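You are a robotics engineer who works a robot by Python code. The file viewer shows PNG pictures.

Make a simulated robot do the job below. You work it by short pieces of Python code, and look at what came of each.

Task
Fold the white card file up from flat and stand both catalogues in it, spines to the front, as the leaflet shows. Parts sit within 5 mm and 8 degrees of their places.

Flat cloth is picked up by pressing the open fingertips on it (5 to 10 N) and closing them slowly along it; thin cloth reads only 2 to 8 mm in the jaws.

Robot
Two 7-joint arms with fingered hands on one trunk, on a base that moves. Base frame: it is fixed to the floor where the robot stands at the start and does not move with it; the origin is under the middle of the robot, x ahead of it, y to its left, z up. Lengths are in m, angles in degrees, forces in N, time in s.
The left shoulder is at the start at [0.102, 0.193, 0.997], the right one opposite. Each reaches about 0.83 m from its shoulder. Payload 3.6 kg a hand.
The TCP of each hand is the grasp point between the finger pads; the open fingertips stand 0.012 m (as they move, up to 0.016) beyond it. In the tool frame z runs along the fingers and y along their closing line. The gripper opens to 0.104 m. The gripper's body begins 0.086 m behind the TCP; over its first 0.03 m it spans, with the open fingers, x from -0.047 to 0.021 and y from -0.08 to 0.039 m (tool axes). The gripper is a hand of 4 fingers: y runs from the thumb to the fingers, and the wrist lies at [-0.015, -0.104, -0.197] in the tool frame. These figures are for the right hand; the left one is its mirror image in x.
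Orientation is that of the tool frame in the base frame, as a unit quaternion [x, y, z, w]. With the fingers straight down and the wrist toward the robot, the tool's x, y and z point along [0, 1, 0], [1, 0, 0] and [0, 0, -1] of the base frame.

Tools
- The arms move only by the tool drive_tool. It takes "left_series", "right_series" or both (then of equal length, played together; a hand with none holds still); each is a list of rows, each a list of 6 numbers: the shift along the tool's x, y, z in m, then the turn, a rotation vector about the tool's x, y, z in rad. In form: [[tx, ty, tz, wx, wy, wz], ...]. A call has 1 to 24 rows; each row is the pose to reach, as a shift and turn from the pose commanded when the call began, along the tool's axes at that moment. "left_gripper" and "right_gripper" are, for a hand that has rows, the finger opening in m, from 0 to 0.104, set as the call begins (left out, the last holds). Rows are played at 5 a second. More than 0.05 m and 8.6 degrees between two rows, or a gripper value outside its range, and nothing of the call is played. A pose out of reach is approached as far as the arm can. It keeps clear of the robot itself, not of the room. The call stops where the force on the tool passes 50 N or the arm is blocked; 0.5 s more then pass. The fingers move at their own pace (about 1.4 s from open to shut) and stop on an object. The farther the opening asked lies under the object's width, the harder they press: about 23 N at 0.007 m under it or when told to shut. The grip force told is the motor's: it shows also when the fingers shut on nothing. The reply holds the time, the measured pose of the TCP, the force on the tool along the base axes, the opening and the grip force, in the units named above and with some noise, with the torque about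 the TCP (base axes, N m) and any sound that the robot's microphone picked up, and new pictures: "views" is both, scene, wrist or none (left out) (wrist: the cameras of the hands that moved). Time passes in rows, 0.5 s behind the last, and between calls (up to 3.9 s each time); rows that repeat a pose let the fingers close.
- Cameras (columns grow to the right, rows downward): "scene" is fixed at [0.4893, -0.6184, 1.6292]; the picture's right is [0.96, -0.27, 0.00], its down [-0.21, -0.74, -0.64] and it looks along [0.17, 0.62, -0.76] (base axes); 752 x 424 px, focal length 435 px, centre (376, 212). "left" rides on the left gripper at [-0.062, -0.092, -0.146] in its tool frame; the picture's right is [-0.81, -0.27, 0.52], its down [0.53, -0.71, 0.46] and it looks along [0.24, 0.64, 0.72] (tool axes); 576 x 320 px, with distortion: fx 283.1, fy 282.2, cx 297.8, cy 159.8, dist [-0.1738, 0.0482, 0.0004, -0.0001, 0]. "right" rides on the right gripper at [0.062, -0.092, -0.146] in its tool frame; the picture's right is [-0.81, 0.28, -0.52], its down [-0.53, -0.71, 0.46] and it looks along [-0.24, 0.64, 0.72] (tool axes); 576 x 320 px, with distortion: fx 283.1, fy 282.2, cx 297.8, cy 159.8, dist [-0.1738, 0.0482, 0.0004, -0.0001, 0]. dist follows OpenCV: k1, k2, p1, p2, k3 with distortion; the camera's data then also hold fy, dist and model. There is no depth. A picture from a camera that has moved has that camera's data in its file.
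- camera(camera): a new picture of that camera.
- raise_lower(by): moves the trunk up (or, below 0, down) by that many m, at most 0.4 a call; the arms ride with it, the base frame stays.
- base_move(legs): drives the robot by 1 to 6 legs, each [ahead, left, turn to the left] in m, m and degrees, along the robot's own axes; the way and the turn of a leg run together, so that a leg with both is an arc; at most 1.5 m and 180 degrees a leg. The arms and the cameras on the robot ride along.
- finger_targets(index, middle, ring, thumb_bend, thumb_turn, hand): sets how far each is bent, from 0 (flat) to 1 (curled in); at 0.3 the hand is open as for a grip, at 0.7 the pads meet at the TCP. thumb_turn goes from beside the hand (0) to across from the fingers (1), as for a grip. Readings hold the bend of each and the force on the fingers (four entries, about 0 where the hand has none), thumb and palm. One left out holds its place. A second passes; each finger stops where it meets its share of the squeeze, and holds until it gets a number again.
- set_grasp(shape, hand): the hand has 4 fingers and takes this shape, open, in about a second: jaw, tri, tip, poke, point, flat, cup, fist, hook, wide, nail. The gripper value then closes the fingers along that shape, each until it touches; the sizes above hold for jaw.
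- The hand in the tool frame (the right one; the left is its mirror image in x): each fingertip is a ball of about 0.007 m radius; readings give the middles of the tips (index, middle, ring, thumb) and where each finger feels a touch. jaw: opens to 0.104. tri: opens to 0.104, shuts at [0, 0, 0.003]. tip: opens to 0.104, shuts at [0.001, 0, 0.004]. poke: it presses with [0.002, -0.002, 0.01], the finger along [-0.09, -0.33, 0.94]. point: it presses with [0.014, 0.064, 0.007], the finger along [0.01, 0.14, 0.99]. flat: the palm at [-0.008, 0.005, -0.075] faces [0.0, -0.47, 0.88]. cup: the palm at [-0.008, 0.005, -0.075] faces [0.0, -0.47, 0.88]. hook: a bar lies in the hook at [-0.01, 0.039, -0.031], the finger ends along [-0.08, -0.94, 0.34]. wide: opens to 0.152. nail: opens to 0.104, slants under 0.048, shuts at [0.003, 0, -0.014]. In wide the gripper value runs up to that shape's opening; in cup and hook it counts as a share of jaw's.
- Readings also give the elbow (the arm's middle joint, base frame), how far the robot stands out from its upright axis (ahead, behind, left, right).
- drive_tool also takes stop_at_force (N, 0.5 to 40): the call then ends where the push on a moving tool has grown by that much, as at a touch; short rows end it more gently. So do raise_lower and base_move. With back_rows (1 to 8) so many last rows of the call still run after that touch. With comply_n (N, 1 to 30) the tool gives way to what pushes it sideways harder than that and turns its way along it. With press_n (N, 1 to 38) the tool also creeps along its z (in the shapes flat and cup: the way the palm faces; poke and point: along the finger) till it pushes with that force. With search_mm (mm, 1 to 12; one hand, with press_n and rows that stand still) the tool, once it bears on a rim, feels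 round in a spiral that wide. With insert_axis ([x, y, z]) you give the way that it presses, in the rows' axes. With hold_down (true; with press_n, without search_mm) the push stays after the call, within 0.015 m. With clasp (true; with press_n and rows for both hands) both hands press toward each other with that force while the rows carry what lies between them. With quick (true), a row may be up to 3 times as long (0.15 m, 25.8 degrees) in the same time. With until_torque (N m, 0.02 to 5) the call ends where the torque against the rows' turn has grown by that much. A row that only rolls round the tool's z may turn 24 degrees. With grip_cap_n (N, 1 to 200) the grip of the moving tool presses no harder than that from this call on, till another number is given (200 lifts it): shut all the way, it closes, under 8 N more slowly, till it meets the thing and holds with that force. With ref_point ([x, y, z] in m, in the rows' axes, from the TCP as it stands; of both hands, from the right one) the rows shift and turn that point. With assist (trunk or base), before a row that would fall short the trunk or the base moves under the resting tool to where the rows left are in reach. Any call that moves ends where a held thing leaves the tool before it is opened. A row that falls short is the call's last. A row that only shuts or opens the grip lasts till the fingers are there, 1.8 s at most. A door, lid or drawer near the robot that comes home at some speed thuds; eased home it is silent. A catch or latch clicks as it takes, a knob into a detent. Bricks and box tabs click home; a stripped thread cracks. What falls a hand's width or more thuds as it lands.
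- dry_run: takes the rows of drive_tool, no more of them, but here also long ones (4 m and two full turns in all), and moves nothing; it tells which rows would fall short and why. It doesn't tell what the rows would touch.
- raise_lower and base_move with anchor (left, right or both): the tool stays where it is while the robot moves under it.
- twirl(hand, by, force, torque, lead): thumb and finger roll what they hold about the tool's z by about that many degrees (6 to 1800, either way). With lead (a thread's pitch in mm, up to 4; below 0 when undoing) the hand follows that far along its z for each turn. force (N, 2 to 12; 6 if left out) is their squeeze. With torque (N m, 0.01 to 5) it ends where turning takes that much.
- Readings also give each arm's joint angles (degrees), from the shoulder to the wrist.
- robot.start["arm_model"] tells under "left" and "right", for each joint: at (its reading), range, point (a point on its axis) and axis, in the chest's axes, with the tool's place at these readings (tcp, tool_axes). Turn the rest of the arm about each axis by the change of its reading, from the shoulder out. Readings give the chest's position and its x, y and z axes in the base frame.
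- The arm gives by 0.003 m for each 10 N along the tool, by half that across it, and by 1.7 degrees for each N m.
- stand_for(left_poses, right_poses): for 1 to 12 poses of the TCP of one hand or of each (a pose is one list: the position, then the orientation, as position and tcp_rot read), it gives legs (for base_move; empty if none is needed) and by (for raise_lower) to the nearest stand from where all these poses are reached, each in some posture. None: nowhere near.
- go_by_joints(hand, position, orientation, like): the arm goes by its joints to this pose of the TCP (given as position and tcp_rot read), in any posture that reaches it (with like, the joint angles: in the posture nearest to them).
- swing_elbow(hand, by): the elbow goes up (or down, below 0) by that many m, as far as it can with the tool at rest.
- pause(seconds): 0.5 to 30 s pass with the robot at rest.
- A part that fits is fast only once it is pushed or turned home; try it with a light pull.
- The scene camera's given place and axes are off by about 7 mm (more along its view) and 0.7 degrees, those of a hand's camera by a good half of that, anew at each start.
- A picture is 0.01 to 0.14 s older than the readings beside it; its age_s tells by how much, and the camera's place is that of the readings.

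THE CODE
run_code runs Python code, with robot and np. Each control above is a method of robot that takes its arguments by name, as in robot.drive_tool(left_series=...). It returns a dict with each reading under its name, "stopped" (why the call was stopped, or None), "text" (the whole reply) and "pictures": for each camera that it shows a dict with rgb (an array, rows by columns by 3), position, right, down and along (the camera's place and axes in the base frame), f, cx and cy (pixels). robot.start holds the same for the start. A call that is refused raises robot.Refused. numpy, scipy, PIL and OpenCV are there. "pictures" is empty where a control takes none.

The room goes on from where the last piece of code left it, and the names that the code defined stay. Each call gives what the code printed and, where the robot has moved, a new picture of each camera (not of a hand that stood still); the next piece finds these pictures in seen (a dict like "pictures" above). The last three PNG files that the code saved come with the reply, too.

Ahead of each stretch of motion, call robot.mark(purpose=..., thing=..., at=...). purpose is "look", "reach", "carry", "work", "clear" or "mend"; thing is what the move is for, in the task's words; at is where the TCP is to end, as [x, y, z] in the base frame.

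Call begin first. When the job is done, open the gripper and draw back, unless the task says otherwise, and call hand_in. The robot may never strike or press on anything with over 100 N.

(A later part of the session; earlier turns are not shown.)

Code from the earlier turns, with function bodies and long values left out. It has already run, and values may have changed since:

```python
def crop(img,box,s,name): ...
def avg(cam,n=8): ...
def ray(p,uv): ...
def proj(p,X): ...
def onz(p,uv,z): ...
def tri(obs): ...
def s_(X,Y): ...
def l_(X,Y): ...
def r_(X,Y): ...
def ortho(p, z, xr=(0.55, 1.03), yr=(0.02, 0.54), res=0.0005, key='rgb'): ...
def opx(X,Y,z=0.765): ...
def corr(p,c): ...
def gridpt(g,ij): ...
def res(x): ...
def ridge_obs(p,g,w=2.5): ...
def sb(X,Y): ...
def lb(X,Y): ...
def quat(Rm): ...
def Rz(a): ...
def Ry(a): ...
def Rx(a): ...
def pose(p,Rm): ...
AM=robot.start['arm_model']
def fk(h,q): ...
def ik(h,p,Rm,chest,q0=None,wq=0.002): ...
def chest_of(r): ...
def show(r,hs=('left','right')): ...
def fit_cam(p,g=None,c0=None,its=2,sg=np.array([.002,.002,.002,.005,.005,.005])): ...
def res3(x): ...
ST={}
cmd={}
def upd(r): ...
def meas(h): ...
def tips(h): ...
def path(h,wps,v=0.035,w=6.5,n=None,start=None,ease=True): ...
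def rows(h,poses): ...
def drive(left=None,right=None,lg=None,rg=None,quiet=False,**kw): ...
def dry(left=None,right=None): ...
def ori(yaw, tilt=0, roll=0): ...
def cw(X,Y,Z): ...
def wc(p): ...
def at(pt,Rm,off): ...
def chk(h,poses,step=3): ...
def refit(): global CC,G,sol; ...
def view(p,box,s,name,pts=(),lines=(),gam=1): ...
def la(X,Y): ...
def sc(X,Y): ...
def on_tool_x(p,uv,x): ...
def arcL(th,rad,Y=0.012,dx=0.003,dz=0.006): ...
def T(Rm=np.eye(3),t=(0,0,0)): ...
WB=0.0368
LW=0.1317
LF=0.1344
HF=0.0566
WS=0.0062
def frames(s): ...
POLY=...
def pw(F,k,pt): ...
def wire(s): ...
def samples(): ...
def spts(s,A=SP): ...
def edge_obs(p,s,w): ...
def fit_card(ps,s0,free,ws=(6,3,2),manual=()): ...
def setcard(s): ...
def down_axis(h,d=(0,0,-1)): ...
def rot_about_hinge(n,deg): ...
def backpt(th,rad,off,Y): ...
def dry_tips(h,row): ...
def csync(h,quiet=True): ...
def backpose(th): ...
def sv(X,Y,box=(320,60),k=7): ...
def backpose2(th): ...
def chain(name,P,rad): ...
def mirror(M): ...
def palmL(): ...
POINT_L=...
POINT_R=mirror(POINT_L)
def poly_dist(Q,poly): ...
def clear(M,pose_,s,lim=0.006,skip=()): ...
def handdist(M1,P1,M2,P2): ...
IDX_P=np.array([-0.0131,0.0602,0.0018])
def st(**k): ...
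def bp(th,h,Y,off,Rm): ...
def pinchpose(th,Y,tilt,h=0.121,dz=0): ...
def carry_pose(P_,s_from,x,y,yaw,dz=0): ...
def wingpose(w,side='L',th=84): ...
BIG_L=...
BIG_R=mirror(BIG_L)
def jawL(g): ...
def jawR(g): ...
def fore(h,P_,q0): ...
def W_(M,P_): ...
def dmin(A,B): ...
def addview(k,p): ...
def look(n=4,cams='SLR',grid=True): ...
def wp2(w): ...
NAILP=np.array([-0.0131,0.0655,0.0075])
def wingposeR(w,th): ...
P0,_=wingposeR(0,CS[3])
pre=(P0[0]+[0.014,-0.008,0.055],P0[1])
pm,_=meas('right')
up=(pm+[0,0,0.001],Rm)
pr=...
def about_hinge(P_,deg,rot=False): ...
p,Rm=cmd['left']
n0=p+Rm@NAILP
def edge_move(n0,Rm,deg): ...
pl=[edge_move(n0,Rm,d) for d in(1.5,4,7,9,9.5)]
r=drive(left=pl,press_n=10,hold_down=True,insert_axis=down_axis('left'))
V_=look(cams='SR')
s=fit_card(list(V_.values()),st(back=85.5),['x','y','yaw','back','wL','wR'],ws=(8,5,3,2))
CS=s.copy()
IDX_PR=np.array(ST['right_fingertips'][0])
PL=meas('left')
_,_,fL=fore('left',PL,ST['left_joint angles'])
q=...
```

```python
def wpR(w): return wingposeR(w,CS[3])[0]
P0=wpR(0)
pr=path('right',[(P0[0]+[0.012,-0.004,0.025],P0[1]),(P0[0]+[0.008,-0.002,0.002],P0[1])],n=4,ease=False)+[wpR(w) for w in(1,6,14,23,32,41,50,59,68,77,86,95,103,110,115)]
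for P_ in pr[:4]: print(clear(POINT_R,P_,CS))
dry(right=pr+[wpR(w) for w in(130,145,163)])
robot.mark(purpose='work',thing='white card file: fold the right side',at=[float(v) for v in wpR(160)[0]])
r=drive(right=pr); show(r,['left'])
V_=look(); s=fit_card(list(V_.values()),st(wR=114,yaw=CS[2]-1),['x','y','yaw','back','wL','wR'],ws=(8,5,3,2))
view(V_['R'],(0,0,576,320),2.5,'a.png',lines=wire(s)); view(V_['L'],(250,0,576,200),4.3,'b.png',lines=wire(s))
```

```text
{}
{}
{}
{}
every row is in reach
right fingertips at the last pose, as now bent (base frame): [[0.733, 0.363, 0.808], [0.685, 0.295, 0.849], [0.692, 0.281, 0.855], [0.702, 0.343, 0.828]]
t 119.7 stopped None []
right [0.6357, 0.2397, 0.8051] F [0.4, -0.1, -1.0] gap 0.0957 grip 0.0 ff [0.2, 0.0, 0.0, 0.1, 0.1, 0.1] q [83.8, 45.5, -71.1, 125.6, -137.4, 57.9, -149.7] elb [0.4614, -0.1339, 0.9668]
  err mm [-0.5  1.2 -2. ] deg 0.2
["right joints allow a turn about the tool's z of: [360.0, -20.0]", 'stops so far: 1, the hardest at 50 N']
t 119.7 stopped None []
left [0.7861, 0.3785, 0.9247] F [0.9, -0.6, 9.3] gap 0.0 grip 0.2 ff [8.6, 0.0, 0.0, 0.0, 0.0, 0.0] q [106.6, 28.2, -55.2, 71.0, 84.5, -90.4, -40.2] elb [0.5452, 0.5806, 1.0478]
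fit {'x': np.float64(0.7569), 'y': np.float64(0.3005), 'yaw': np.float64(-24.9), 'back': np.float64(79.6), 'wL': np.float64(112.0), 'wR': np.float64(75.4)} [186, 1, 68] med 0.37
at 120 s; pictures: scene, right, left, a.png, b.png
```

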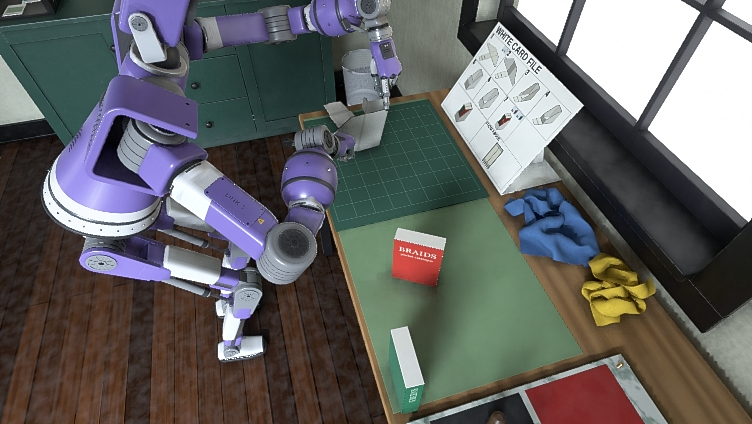

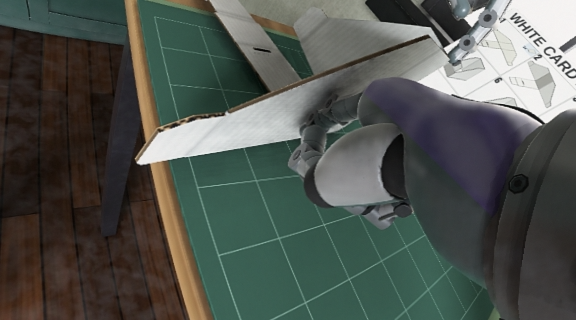

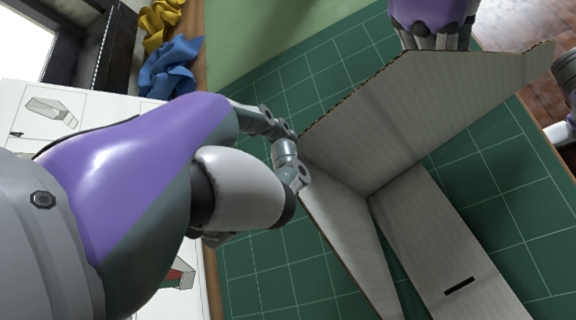

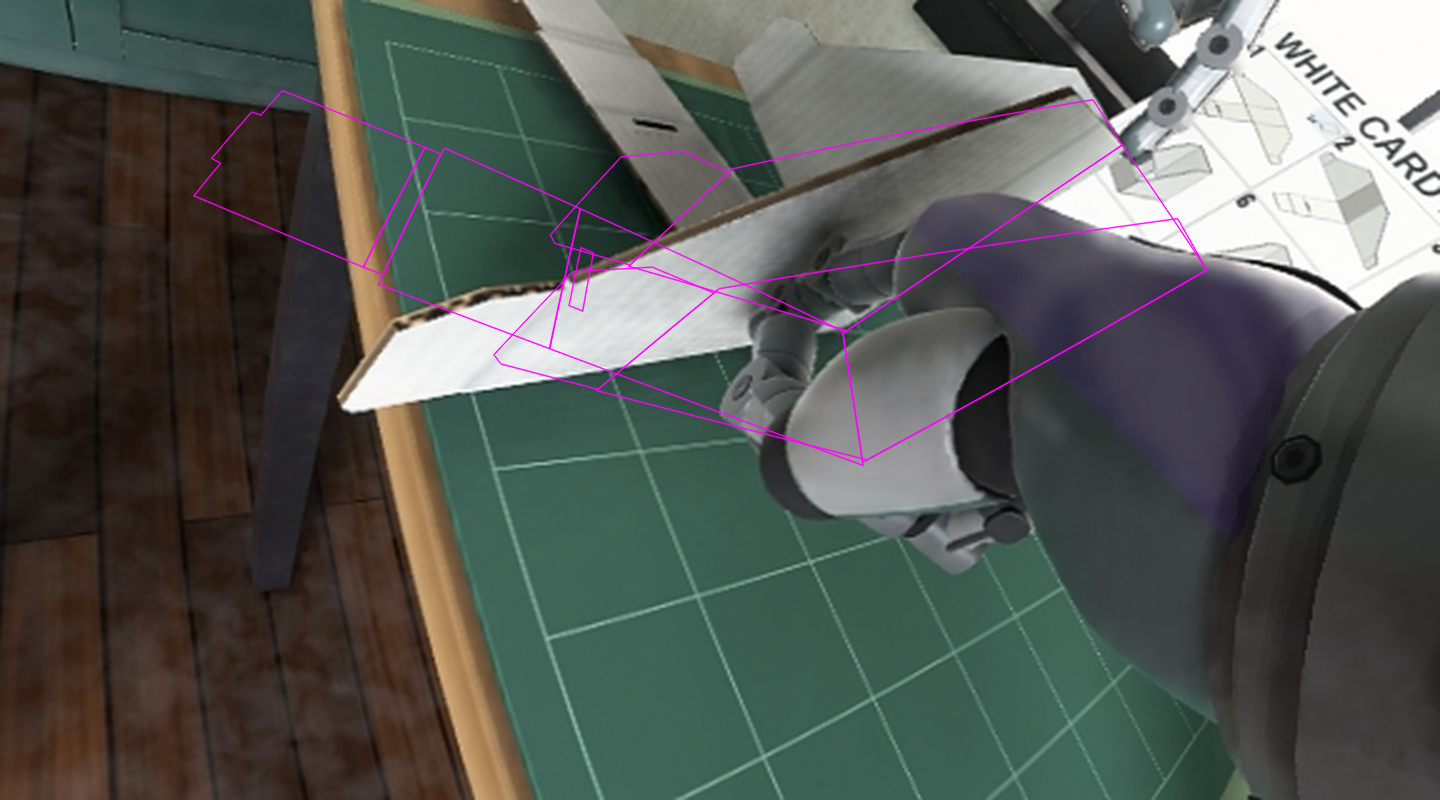

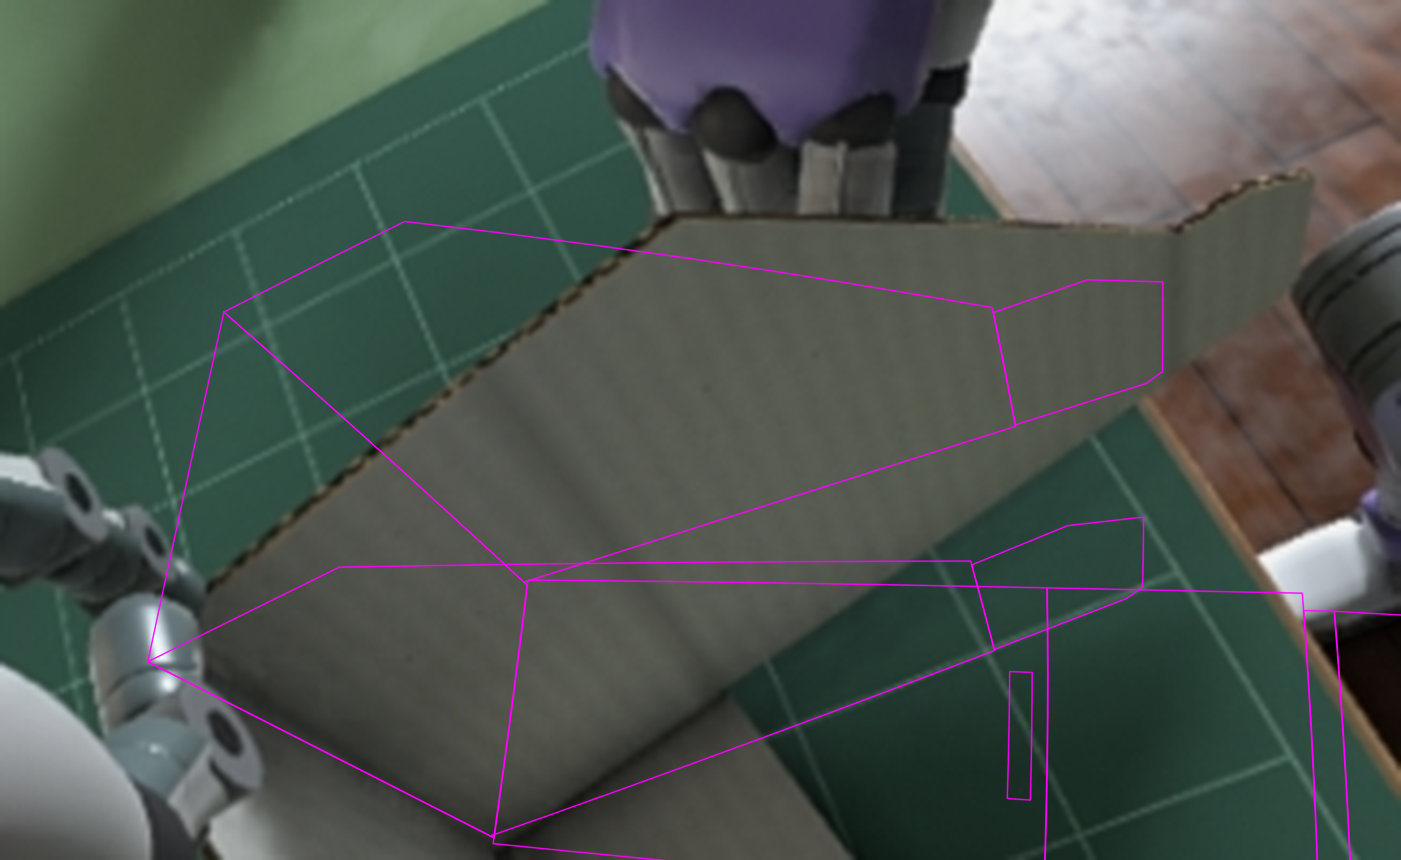

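```python
def lv(X,Y,box=(250,0),k=4.3): return np.array([box[0]+X/k,box[1]+Y/k])
Lv=V_['L']; Rv=V_['R']
man=[(Lv,'back',(0,-WB),lv(730,692)),(Lv,'wR',(.1448,-.041),lv(672,215)),(Lv,'wR',(.0539,-LW),lv(1180,230)),(Lv,'floor',(-.128,0),np.array([459.,286.])),(Rv,'floor',(-.128,0),np.array([262.,50.])),(Rv,'wL',(.0539,LW),np.array([328.,17.]))]
s=fit_card([Lv],st(x=0.74,y=0.31,yaw=-65,wR=0),['x','y','yaw','back','wL','wR'],ws=(0,0),manual=man)
s=fit_card(list(V_.values()),s,['x','y','yaw','back','wL','wR'],ws=(6,4,2))
view(V_['R'],(0,0,576,320),2.5,'a.png',lines=wire(s)); view(V_['L'],(200,0,576,320),3,'b.png',lines=wire(s)); view(V_['S'],(290,70,440,190),7,'c.png',lines=wire(s))
CS=s.copy(); setcard(CS); F=frames(CS)
print(np.round((tips('left')[0]-F['back'][:3,3])@F['back'][:3,:3],4),np.round((tips('right')[0]-F['back'][:3,3])@F['back'][:3,:3],4),ST['left_finger forces'])
```

```text
fit {'x': np.float64(0.7423), 'y': np.float64(0.3291), 'yaw': np.float64(-73.8), 'back': np.float64(76.8), 'wL': np.float64(82.6), 'wR': np.float64(4.9)} [0] med 3.29
fit {'x': np.float64(0.7383), 'y': np.float64(0.3286), 'yaw': np.float64(-76.2), 'back': np.float64(73.4), 'wL': np.float64(82.5), 'wR': np.float64(-1.3)} [230, 153, 77] med 0.32
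[0.1486 0.0424 0.0178] [ 0.0493 -0.0783 -0.0013] [8.6, 0.0, 0.0, 0.0, 0.0, 0.0]
at 120 s; pictures: a.png, b.png, c.png
```

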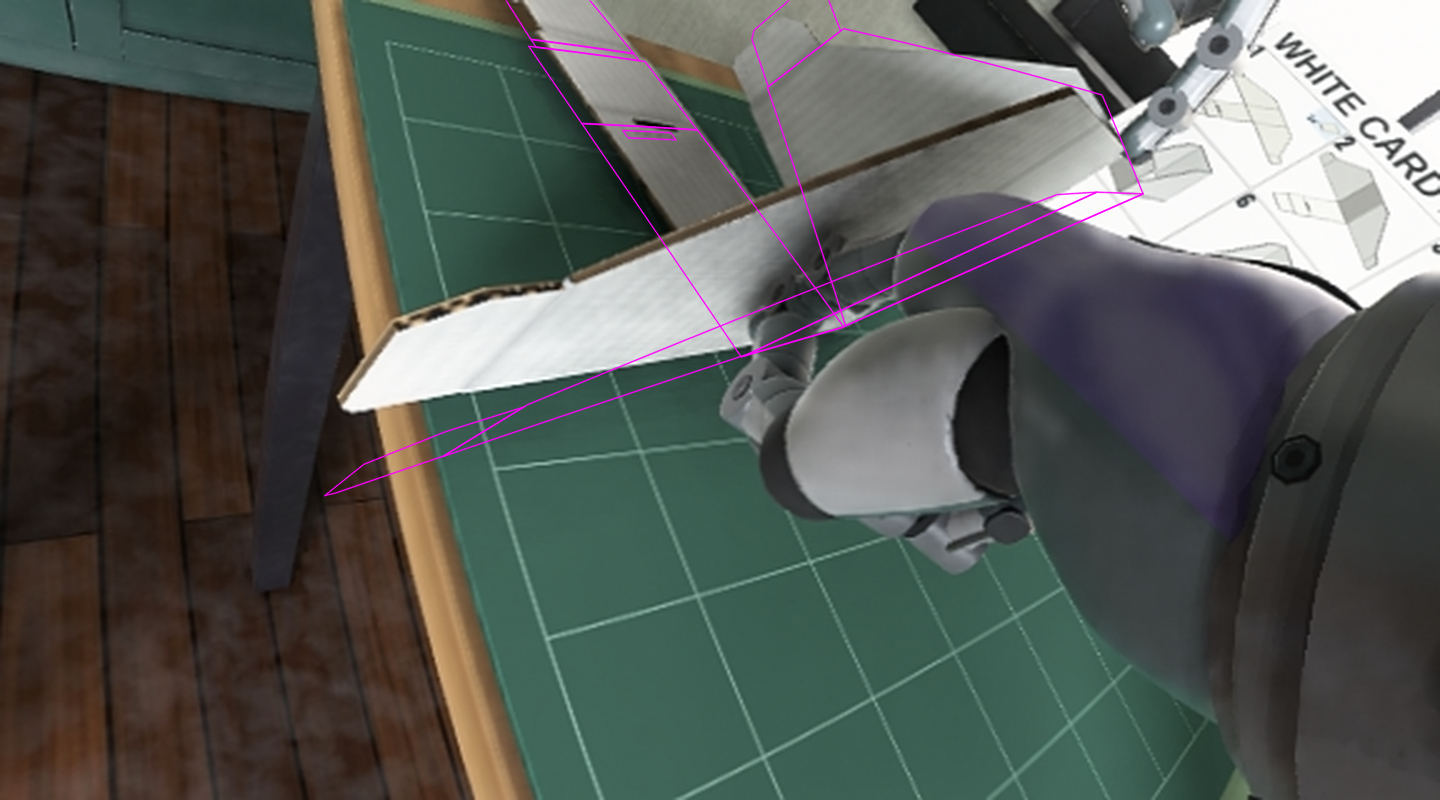

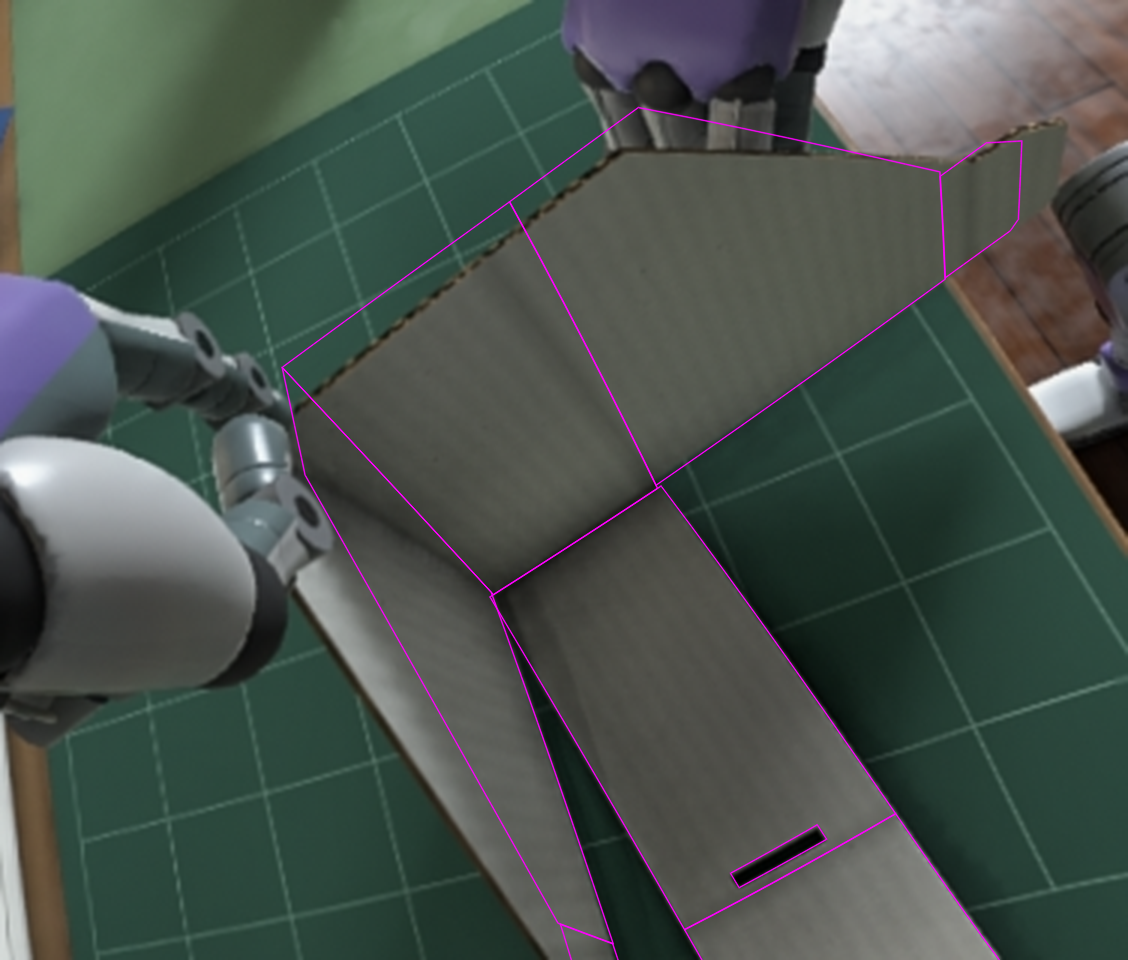

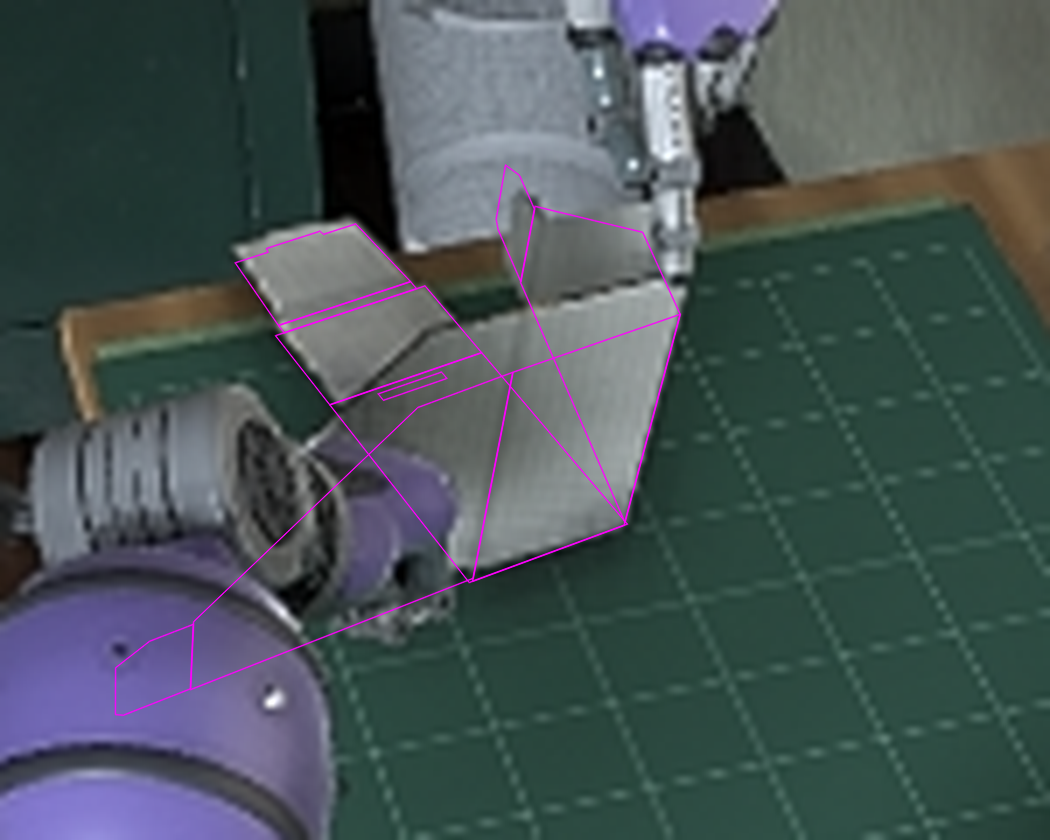

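```python
csync('left',False); csync('right')
p,Rm=cmd['right']
waitR=at([0.80,0.125,0.885],ori(28,10),IDX_PR)
pr=path('right',[(p+[0.005,-0.06,0.01],Rm),(p+[0.04,-0.125,0.055],ori(38,4)),waitR],n=10)
pm,_=meas('left'); Rm=cmd['left'][1]
preL=(np.array([0.768,0.287,0.945]),ori(-76,4))
pl=[cmd['left']]*2+path('left',[(pm+[0,-0.004,0.008],Rm),(pm+[-0.006,-0.035,0.03],ori(-77,8)),preL],n=8)
print([handdist(POINT_L+BIG_L,a,POINT_R+BIG_R,b) for a,b in zip(pl,pr)]); dry(pl,pr)
robot.mark(purpose='mend',thing='white card file: pinch the back to turn it straight',at=[float(v) for v in preL[0]])
r=drive(pl,pr)
r=upd(robot.set_grasp(shape='tri',hand='left')); print(r['left_fingertips'])
V_=look(); s=fit_card(list(V_.values()),st(back=65,wL=84,wR=0,y=0.325),['x','y','yaw','back','wL','wR'],ws=(14,10,6,4,2))
view(V_['R'],(0,0,576,320),2.5,'a.png',lines=wire(s)); view(V_['L'],(200,0,576,320),3,'b.png',lines=wire(s)); view(V_['S'],(290,70,440,190),7,'c.png',lines=wire(s))
```

```text
left cmd-meas mm [-0.1  2.6 -6.5] deg [ 1.23  0.39 -0.08]
[134, 141, 150, 152, 147, 136, 123, 110, 101, 96]
every row is in reach
left fingertips at the last pose, as now bent (base frame): [[0.77, 0.222, 0.941], [0.777, 0.292, 1.003], [0.791, 0.298, 1.009], [0.759, 0.251, 0.97]]
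right fingertips at the last pose, as now bent (base frame): [[0.799, 0.124, 0.886], [0.759, 0.075, 0.954], [0.765, 0.062, 0.96], [0.775, 0.114, 0.918]]
t 122.4 stopped None []
left [0.7682, 0.285, 0.9448] F [0.1, 0.5, -0.3] gap 0.0958 grip 0.0 ff [0.0, 0.0, 0.1, 0.0, 0.0, 0.0] q [105.2, 21.9, -53.3, 78.1, 82.6, -85.7, -27.5] elb [0.5583, 0.5473, 1.0401]
right [0.751, 0.0844, 0.8962] F [-0.4, -0.1, 0.0] gap 0.0957 grip 0.0 ff [0.1, 0.1, 0.0, 0.0, 0.1, 0.0] q [103.8, 48.5, -64.6, 99.3, -108.8, 77.6, -161.2] elb [0.4861, -0.1459, 1.0465]
  err mm [ 0.2 -2.  -0.2] deg 0.3
  err mm [-0.9  1.6 -0.1] deg 0.2
["left joints allow a turn about the tool's z of: [60.0, -180.0]", "right joints allow a turn about the tool's z of: [160.0, -10.0]", 'stops so far: 1, the hardest at 50 N']
[[-0.009, 0.0595, 0.0034], [0.009, 0.0558, 0.0038], [0.0249, -0.0071, -0.0556], [-0.0007, -0.0546, 0.0036]]
fit {'x': np.float64(0.7382), 'y': np.float64(0.328), 'yaw': np.float64(-76.0), 'back': np.float64(74.2), 'wL': np.float64(81.6), 'wR': np.float64(1.3)} [105, 11, 126] med 0.13
at 124 s; pictures: scene, right, left, a.png, b.png, c.png
```

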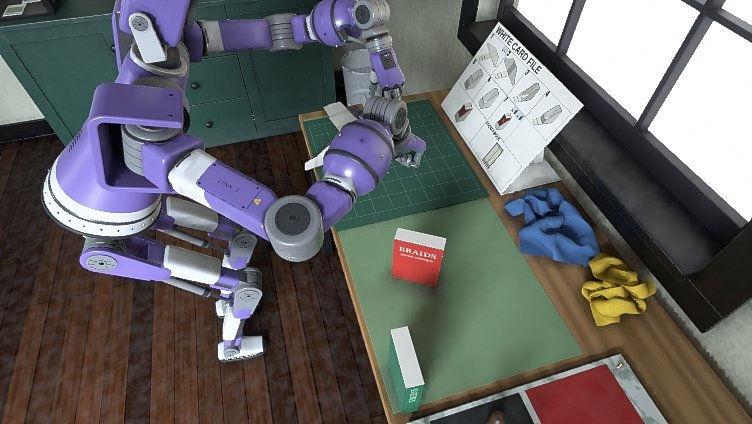

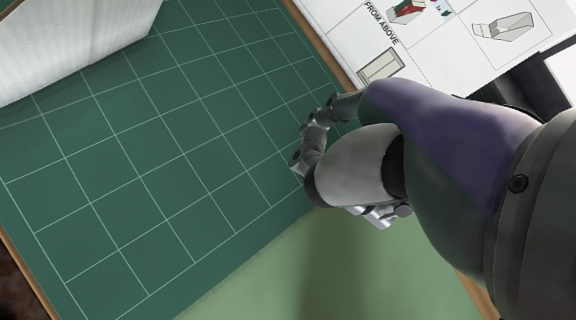

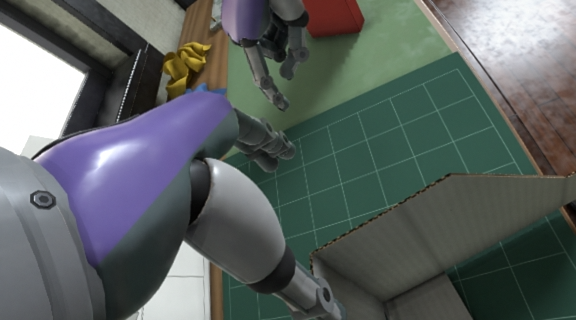

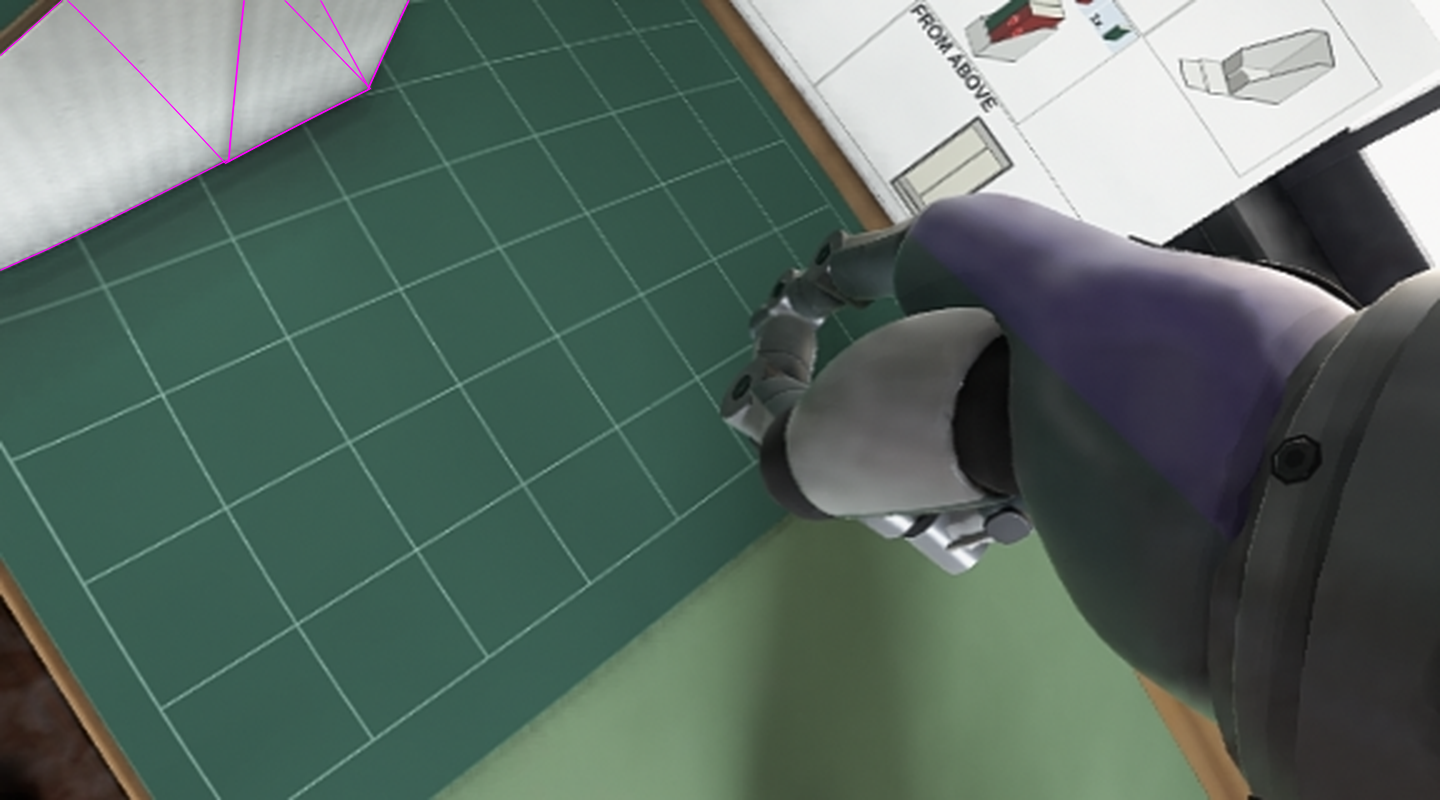

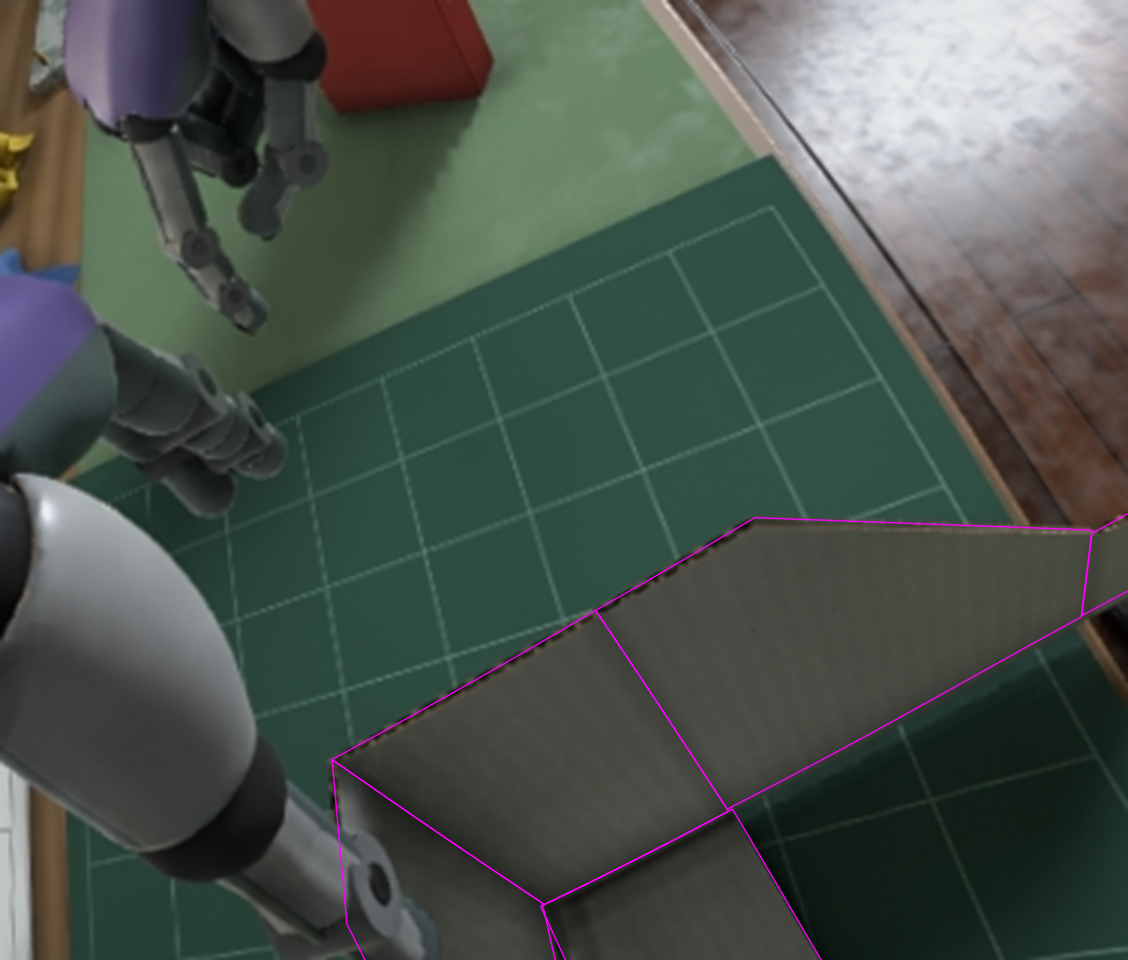

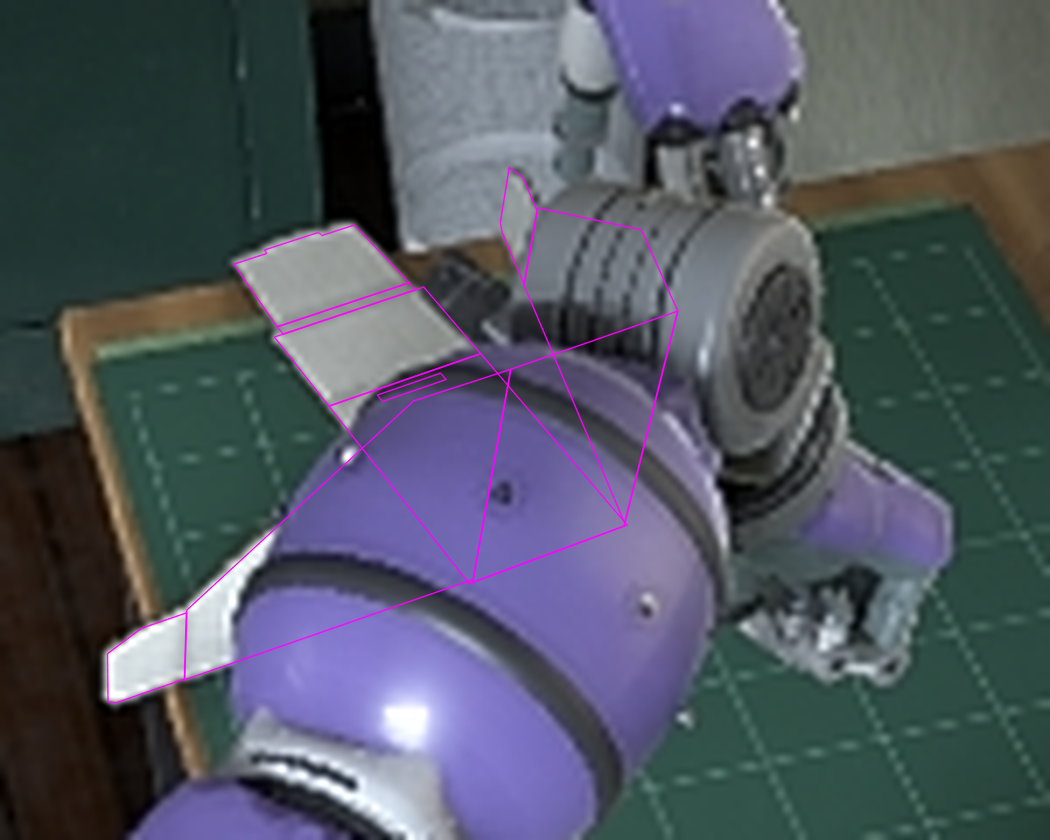

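```python
print(POLY, WB,LW,LF,HF,WS)
CS=s.copy(); setcard(CS)
V=look()
print(V['S']['rgb'].shape)
view(V['S'],(0,0,752,424),1.6,'a.png',lines=wire(CS))
view(V['L'],(0,0,576,320),2,'b.png',lines=wire(CS))
view(V['R'],(0,0,576,320),2,'c.png',lines=wire(CS))
print(ST['left_joint angles'],ST['right_joint angles'])
```

```text
{'floor': [(0, 0.0384), (-0.1344, 0.0384), (-0.1344, -0.0384), (0, -0.0384)], 'back': [(0, 0.0368), (0.1448, 0.0368), (0.1448, -0.0368), (0, -0.0368)], 'front': [(0, 0.0384), (-0.0566, 0.0384), (-0.0566, -0.0384), (0, -0.0384)], 'strip': [(0, 0.034), (-0.0062, 0.034), (-0.0062, -0.034), (0, -0.034)], 'inner': [(0, 0.034), (-0.0526, 0.0315), (-0.0526, 0.0145), (-0.055600000000000004, 0.014), (-0.055600000000000004, -0.014), (-0.0526, -0.0145), (-0.0526, -0.0315), (0, -0.034)], 'wL': [(0.0023, 0), (0.1448, 0), (0.1448, 0.041), (0.0539, 0.1317), (0.0023, 0.1317)], 'eL': [(0.003, 0), (0.052, 0), (0.052, 0.019), (0.042, 0.0335), (0.006, 0.0335), (0.003, 0.03)], 'wR': [(0.0023, 0), (0.1448, 0), (0.1448, -0.041), (0.0539, -0.1317), (0.0023, -0.1317)], 'eR': [(0.003, 0), (0.052, 0), (0.052, -0.019), (0.042, -0.0335), (0.006, -0.0335), (0.003, -0.03)]} 0.0368 0.1317 0.1344 0.0566 0.0062
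(424, 752, 3)
[105.2, 21.9, -53.3, 78.1, 82.6, -85.7, -27.5] [103.8, 48.5, -64.6, 99.4, -108.9, 77.5, -161.1]
at 124 s; pictures: a.png, b.png, c.png
```

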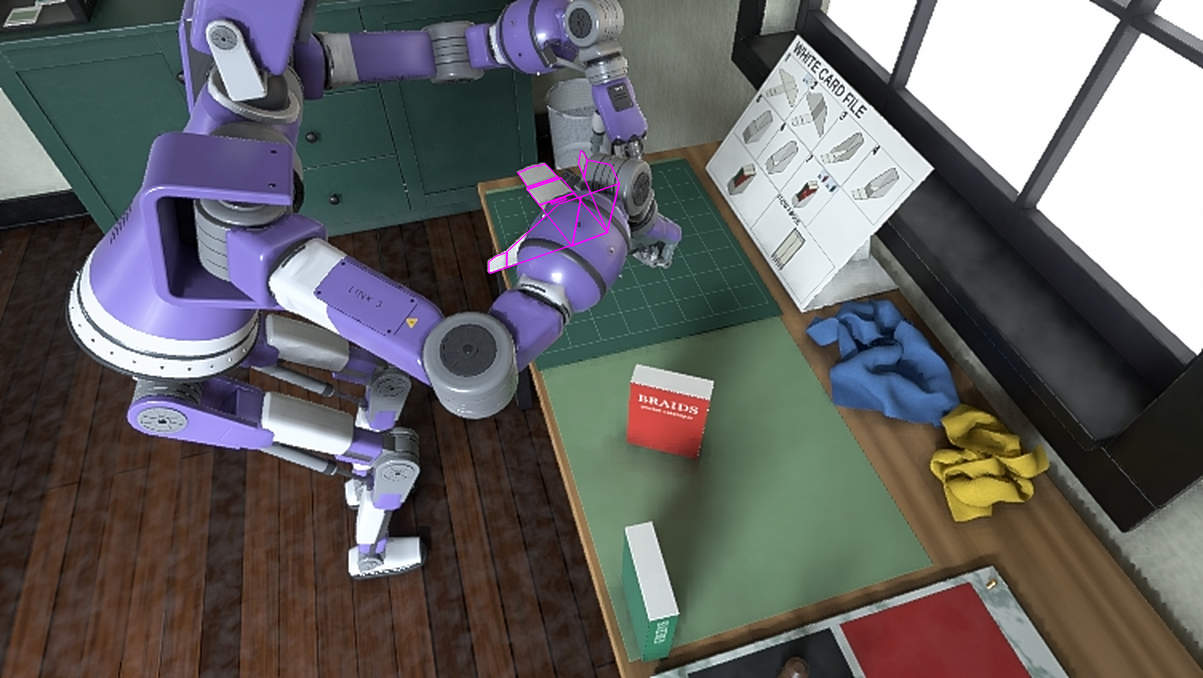

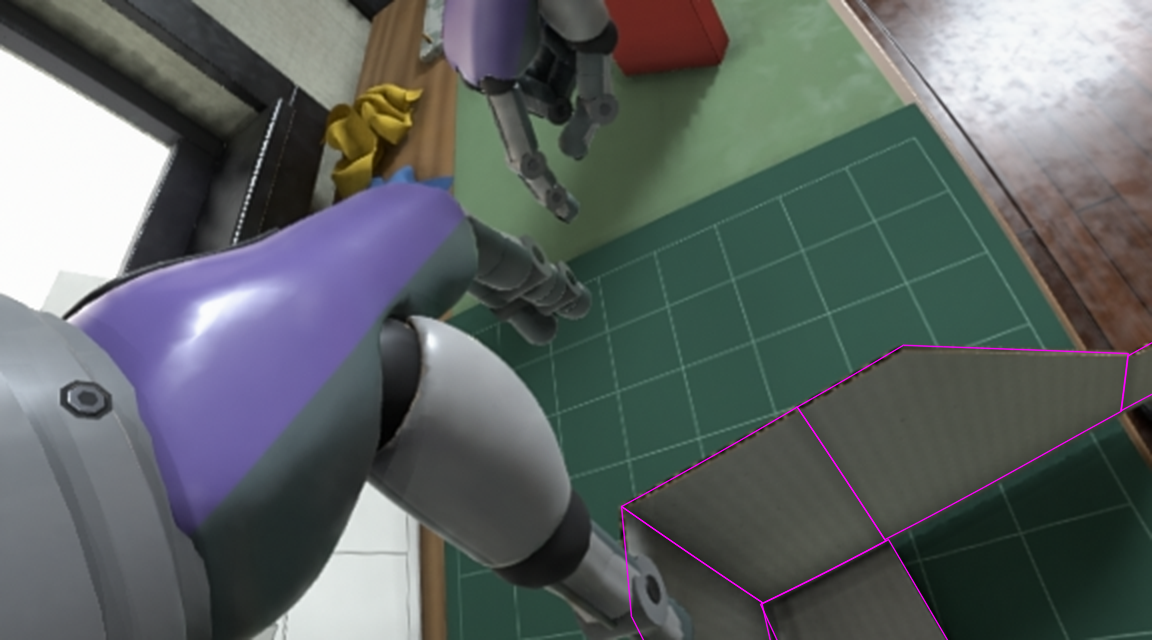

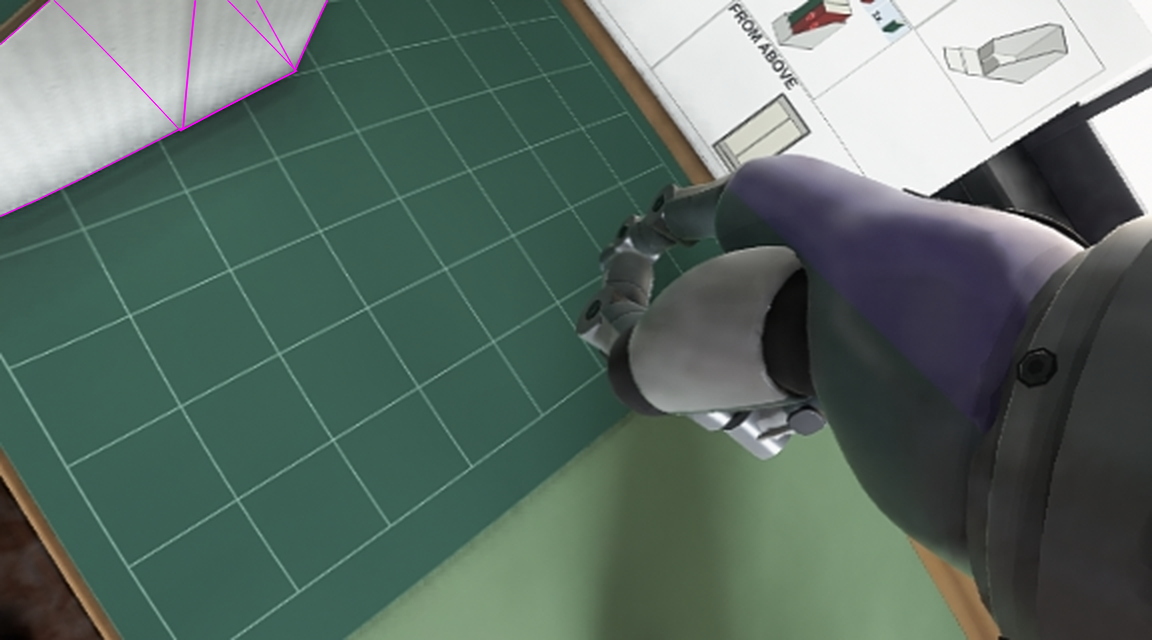

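```python
print(wc(cmd['left'][0]), AM['left']['range'])
PP=pinchpose(CS[3],0.018,4,h=0.131)
print(PP[0],wc(PP[0]))
chk('left',[PP])
print(clear(jawL(0.04),PP,CS,0.01))
seq=[]
for u in np.linspace(0,1,9):
    x=np.interp(u,[0,1],[CS[0],0.778]); y=np.interp(u,[0,1],[CS[1],0.29]); yw=np.interp(u,[0,1],[CS[2],0])
    P_=carry_pose(PP,CS,x,y,yw,0.003); seq.append(P_)
    s_=st(x=x,y=y,yaw=yw)
    print(round(yw),clear(POINT_R,cmd['right'],s_,0.03),handdist(BIG_L,P_,BIG_R,cmd['right']))
chk('left',seq,1)
print(ST['left_fingertips'],ST['left_finger_gap'])
```

```text
[0.04702355 0.01904525 0.18050444] [[-66.0, 170.0], [-23.0, 147.0], [-147.0, 147.0], [2.0, 144.0], [-164.0, 164.0], [-115.0, 115.0], [-172.0, 172.0]]
[0.76425174 0.2977329  0.89133637] [0.03570312 0.018      0.12684081]
left 0 [0.764 0.298 0.891] [ 99.  25. -54.  81.  81. -81. -30.] 0.0 elb [0.54 0.56 1.01] wr [0.76 0.39 1.1 ]
{}
-76 {} 200
-67 {} 186
-57 {} 171
-48 {} 157
-38 {} 142
-29 {} 129
-19 {} 116
-10 {} 106
0 {} 99
left 0 [0.764 0.298 0.894] [100.  25. -54.  81.  81. -82. -30.] 0.0 elb [0.54 0.56 1.01] wr [0.76 0.39 1.1 ]
left 1 [0.774 0.298 0.894] [ 99.  25. -55.  82.  76. -79. -20.] 0.0 elb [0.54 0.56 1.01] wr [0.75 0.39 1.1 ]
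left 2 [0.783 0.298 0.894] [ 99.  25. -55.  84.  70. -78.  -9.] 0.0 elb [0.54 0.57 1.01] wr [0.75 0.38 1.1 ]
left 3 [0.79  0.3   0.894] [ 99.  25. -55.  85.  65. -78.   1.] 0.0 elb [0.54 0.57 1.01] wr [0.74 0.38 1.1 ]
left 4 [0.797 0.301 0.894] [ 99.  25. -56.  87.  59. -79.  12.] 0.0 elb [0.54 0.56 1.01] wr [0.74 0.37 1.1 ]
left 5 [0.803 0.303 0.894] [ 99.  24. -56.  87.  53. -81.  22.] 0.0 elb [0.54 0.56 1.01] wr [0.73 0.36 1.1 ]
left 6 [0.808 0.305 0.894] [ 99.  23. -57.  88.  48. -83.  32.] 0.0 elb [0.54 0.55 1.01] wr [0.73 0.35 1.1 ]
left 7 [0.811 0.307 0.894] [ 99.  22. -57.  88.  43. -87.  42.] 0.0 elb [0.55 0.55 1.  ] wr [0.72 0.34 1.1 ]
left 8 [0.814 0.308 0.894] [ 99.  20. -58.  87.  39. -91.  51.] 0.0 elb [0.55 0.54 1.  ] wr [0.72 0.32 1.1 ]
[[-0.009, 0.0595, 0.0034], [0.009, 0.0558, 0.0038], [0.0249, -0.0071, -0.0556], [-0.0007, -0.0546, 0.0036]] 0.0951
at 124 s; pictures: none, as the robot has not moved
```

```python
PP=pinchpose(CS[3],0.018,6,h=0.131)
robot.mark(purpose='mend',thing='white card file (pinch its back to turn it square again)',at=[float(v) for v in PP[0]])
mid=(PP[0]+Rz(CS[2])@np.array([0.003,0,0.026]),PP[1])
r=drive(left=path('left',[mid,PP],n=6),lg=0.03)
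r=drive(left=[PP]*4,lg=0.0)
print(ST['left_fingertips'],[np.round(wc(t),4) for t in tips('left')])
V=look()
s=fit_card([V['L'],V['R']],CS,['x','y','yaw','back','wL','wR'])
view(V['S'],(250,50,500,250),4,'a.png',lines=wire(s))
view(V['L'],(0,0,576,320),2,'b.png',lines=wire(s))
view(V['R'],(0,0,576,320),2,'c.png',lines=wire(s))
```

```text
t 125.5 stopped None []
left [0.7632, 0.2984, 0.8919] F [-0.6, 0.4, 0.4] gap 0.0318 grip 0.0 ff [0.0, 0.1, 0.1, 0.1, 0.0, 0.0] q [100.4, 24.5, -56.1, 80.2, 80.5, -81.9, -29.1] elb [0.5463, 0.561, 1.0183]
  err mm [-1.1  0.7  0.6] deg 0.3
["left joints allow a turn about the tool's z of: [60.0, -190.0]", 'stops so far: 1, the hardest at 50 N']
t 127.8 stopped None []
left [0.7633, 0.2984, 0.8921] F [-0.4, 0.2, -0.2] gap 0.0 grip 23.0 ff [10.5, 10.8, 0.0, 0.0, 21.5, 0.0] q [100.5, 24.5, -56.2, 80.2, 80.4, -81.9, -29.0] elb [0.5463, 0.561, 1.0183]
  err mm [-1.   0.7  0.8] deg 0.3
["left joints allow a turn about the tool's z of: [60.0, -190.0]", 'stops so far: 1, the hardest at 50 N']
[[-0.0076, 0.0037, 0.0032], [0.0096, 0.0038, 0.0039], [0.025, -0.0057, -0.0629], [0.0002, -0.0077, 0.0028]] [array([0.0382, 0.0096, 0.124 ]), array([0.0382, 0.0268, 0.1234]), array([0.0355, 0.0421, 0.1908]), array([0.0269, 0.0175, 0.1256])]
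fit {'x': np.float64(0.74), 'y': np.float64(0.3308), 'yaw': np.float64(-72.1), 'back': np.float64(74.0), 'wL': np.float64(85.6), 'wR': np.float64(0.2)} [44, 132] med 0.14
at 128 s; pictures: scene, left, a.png, b.png, c.png
```

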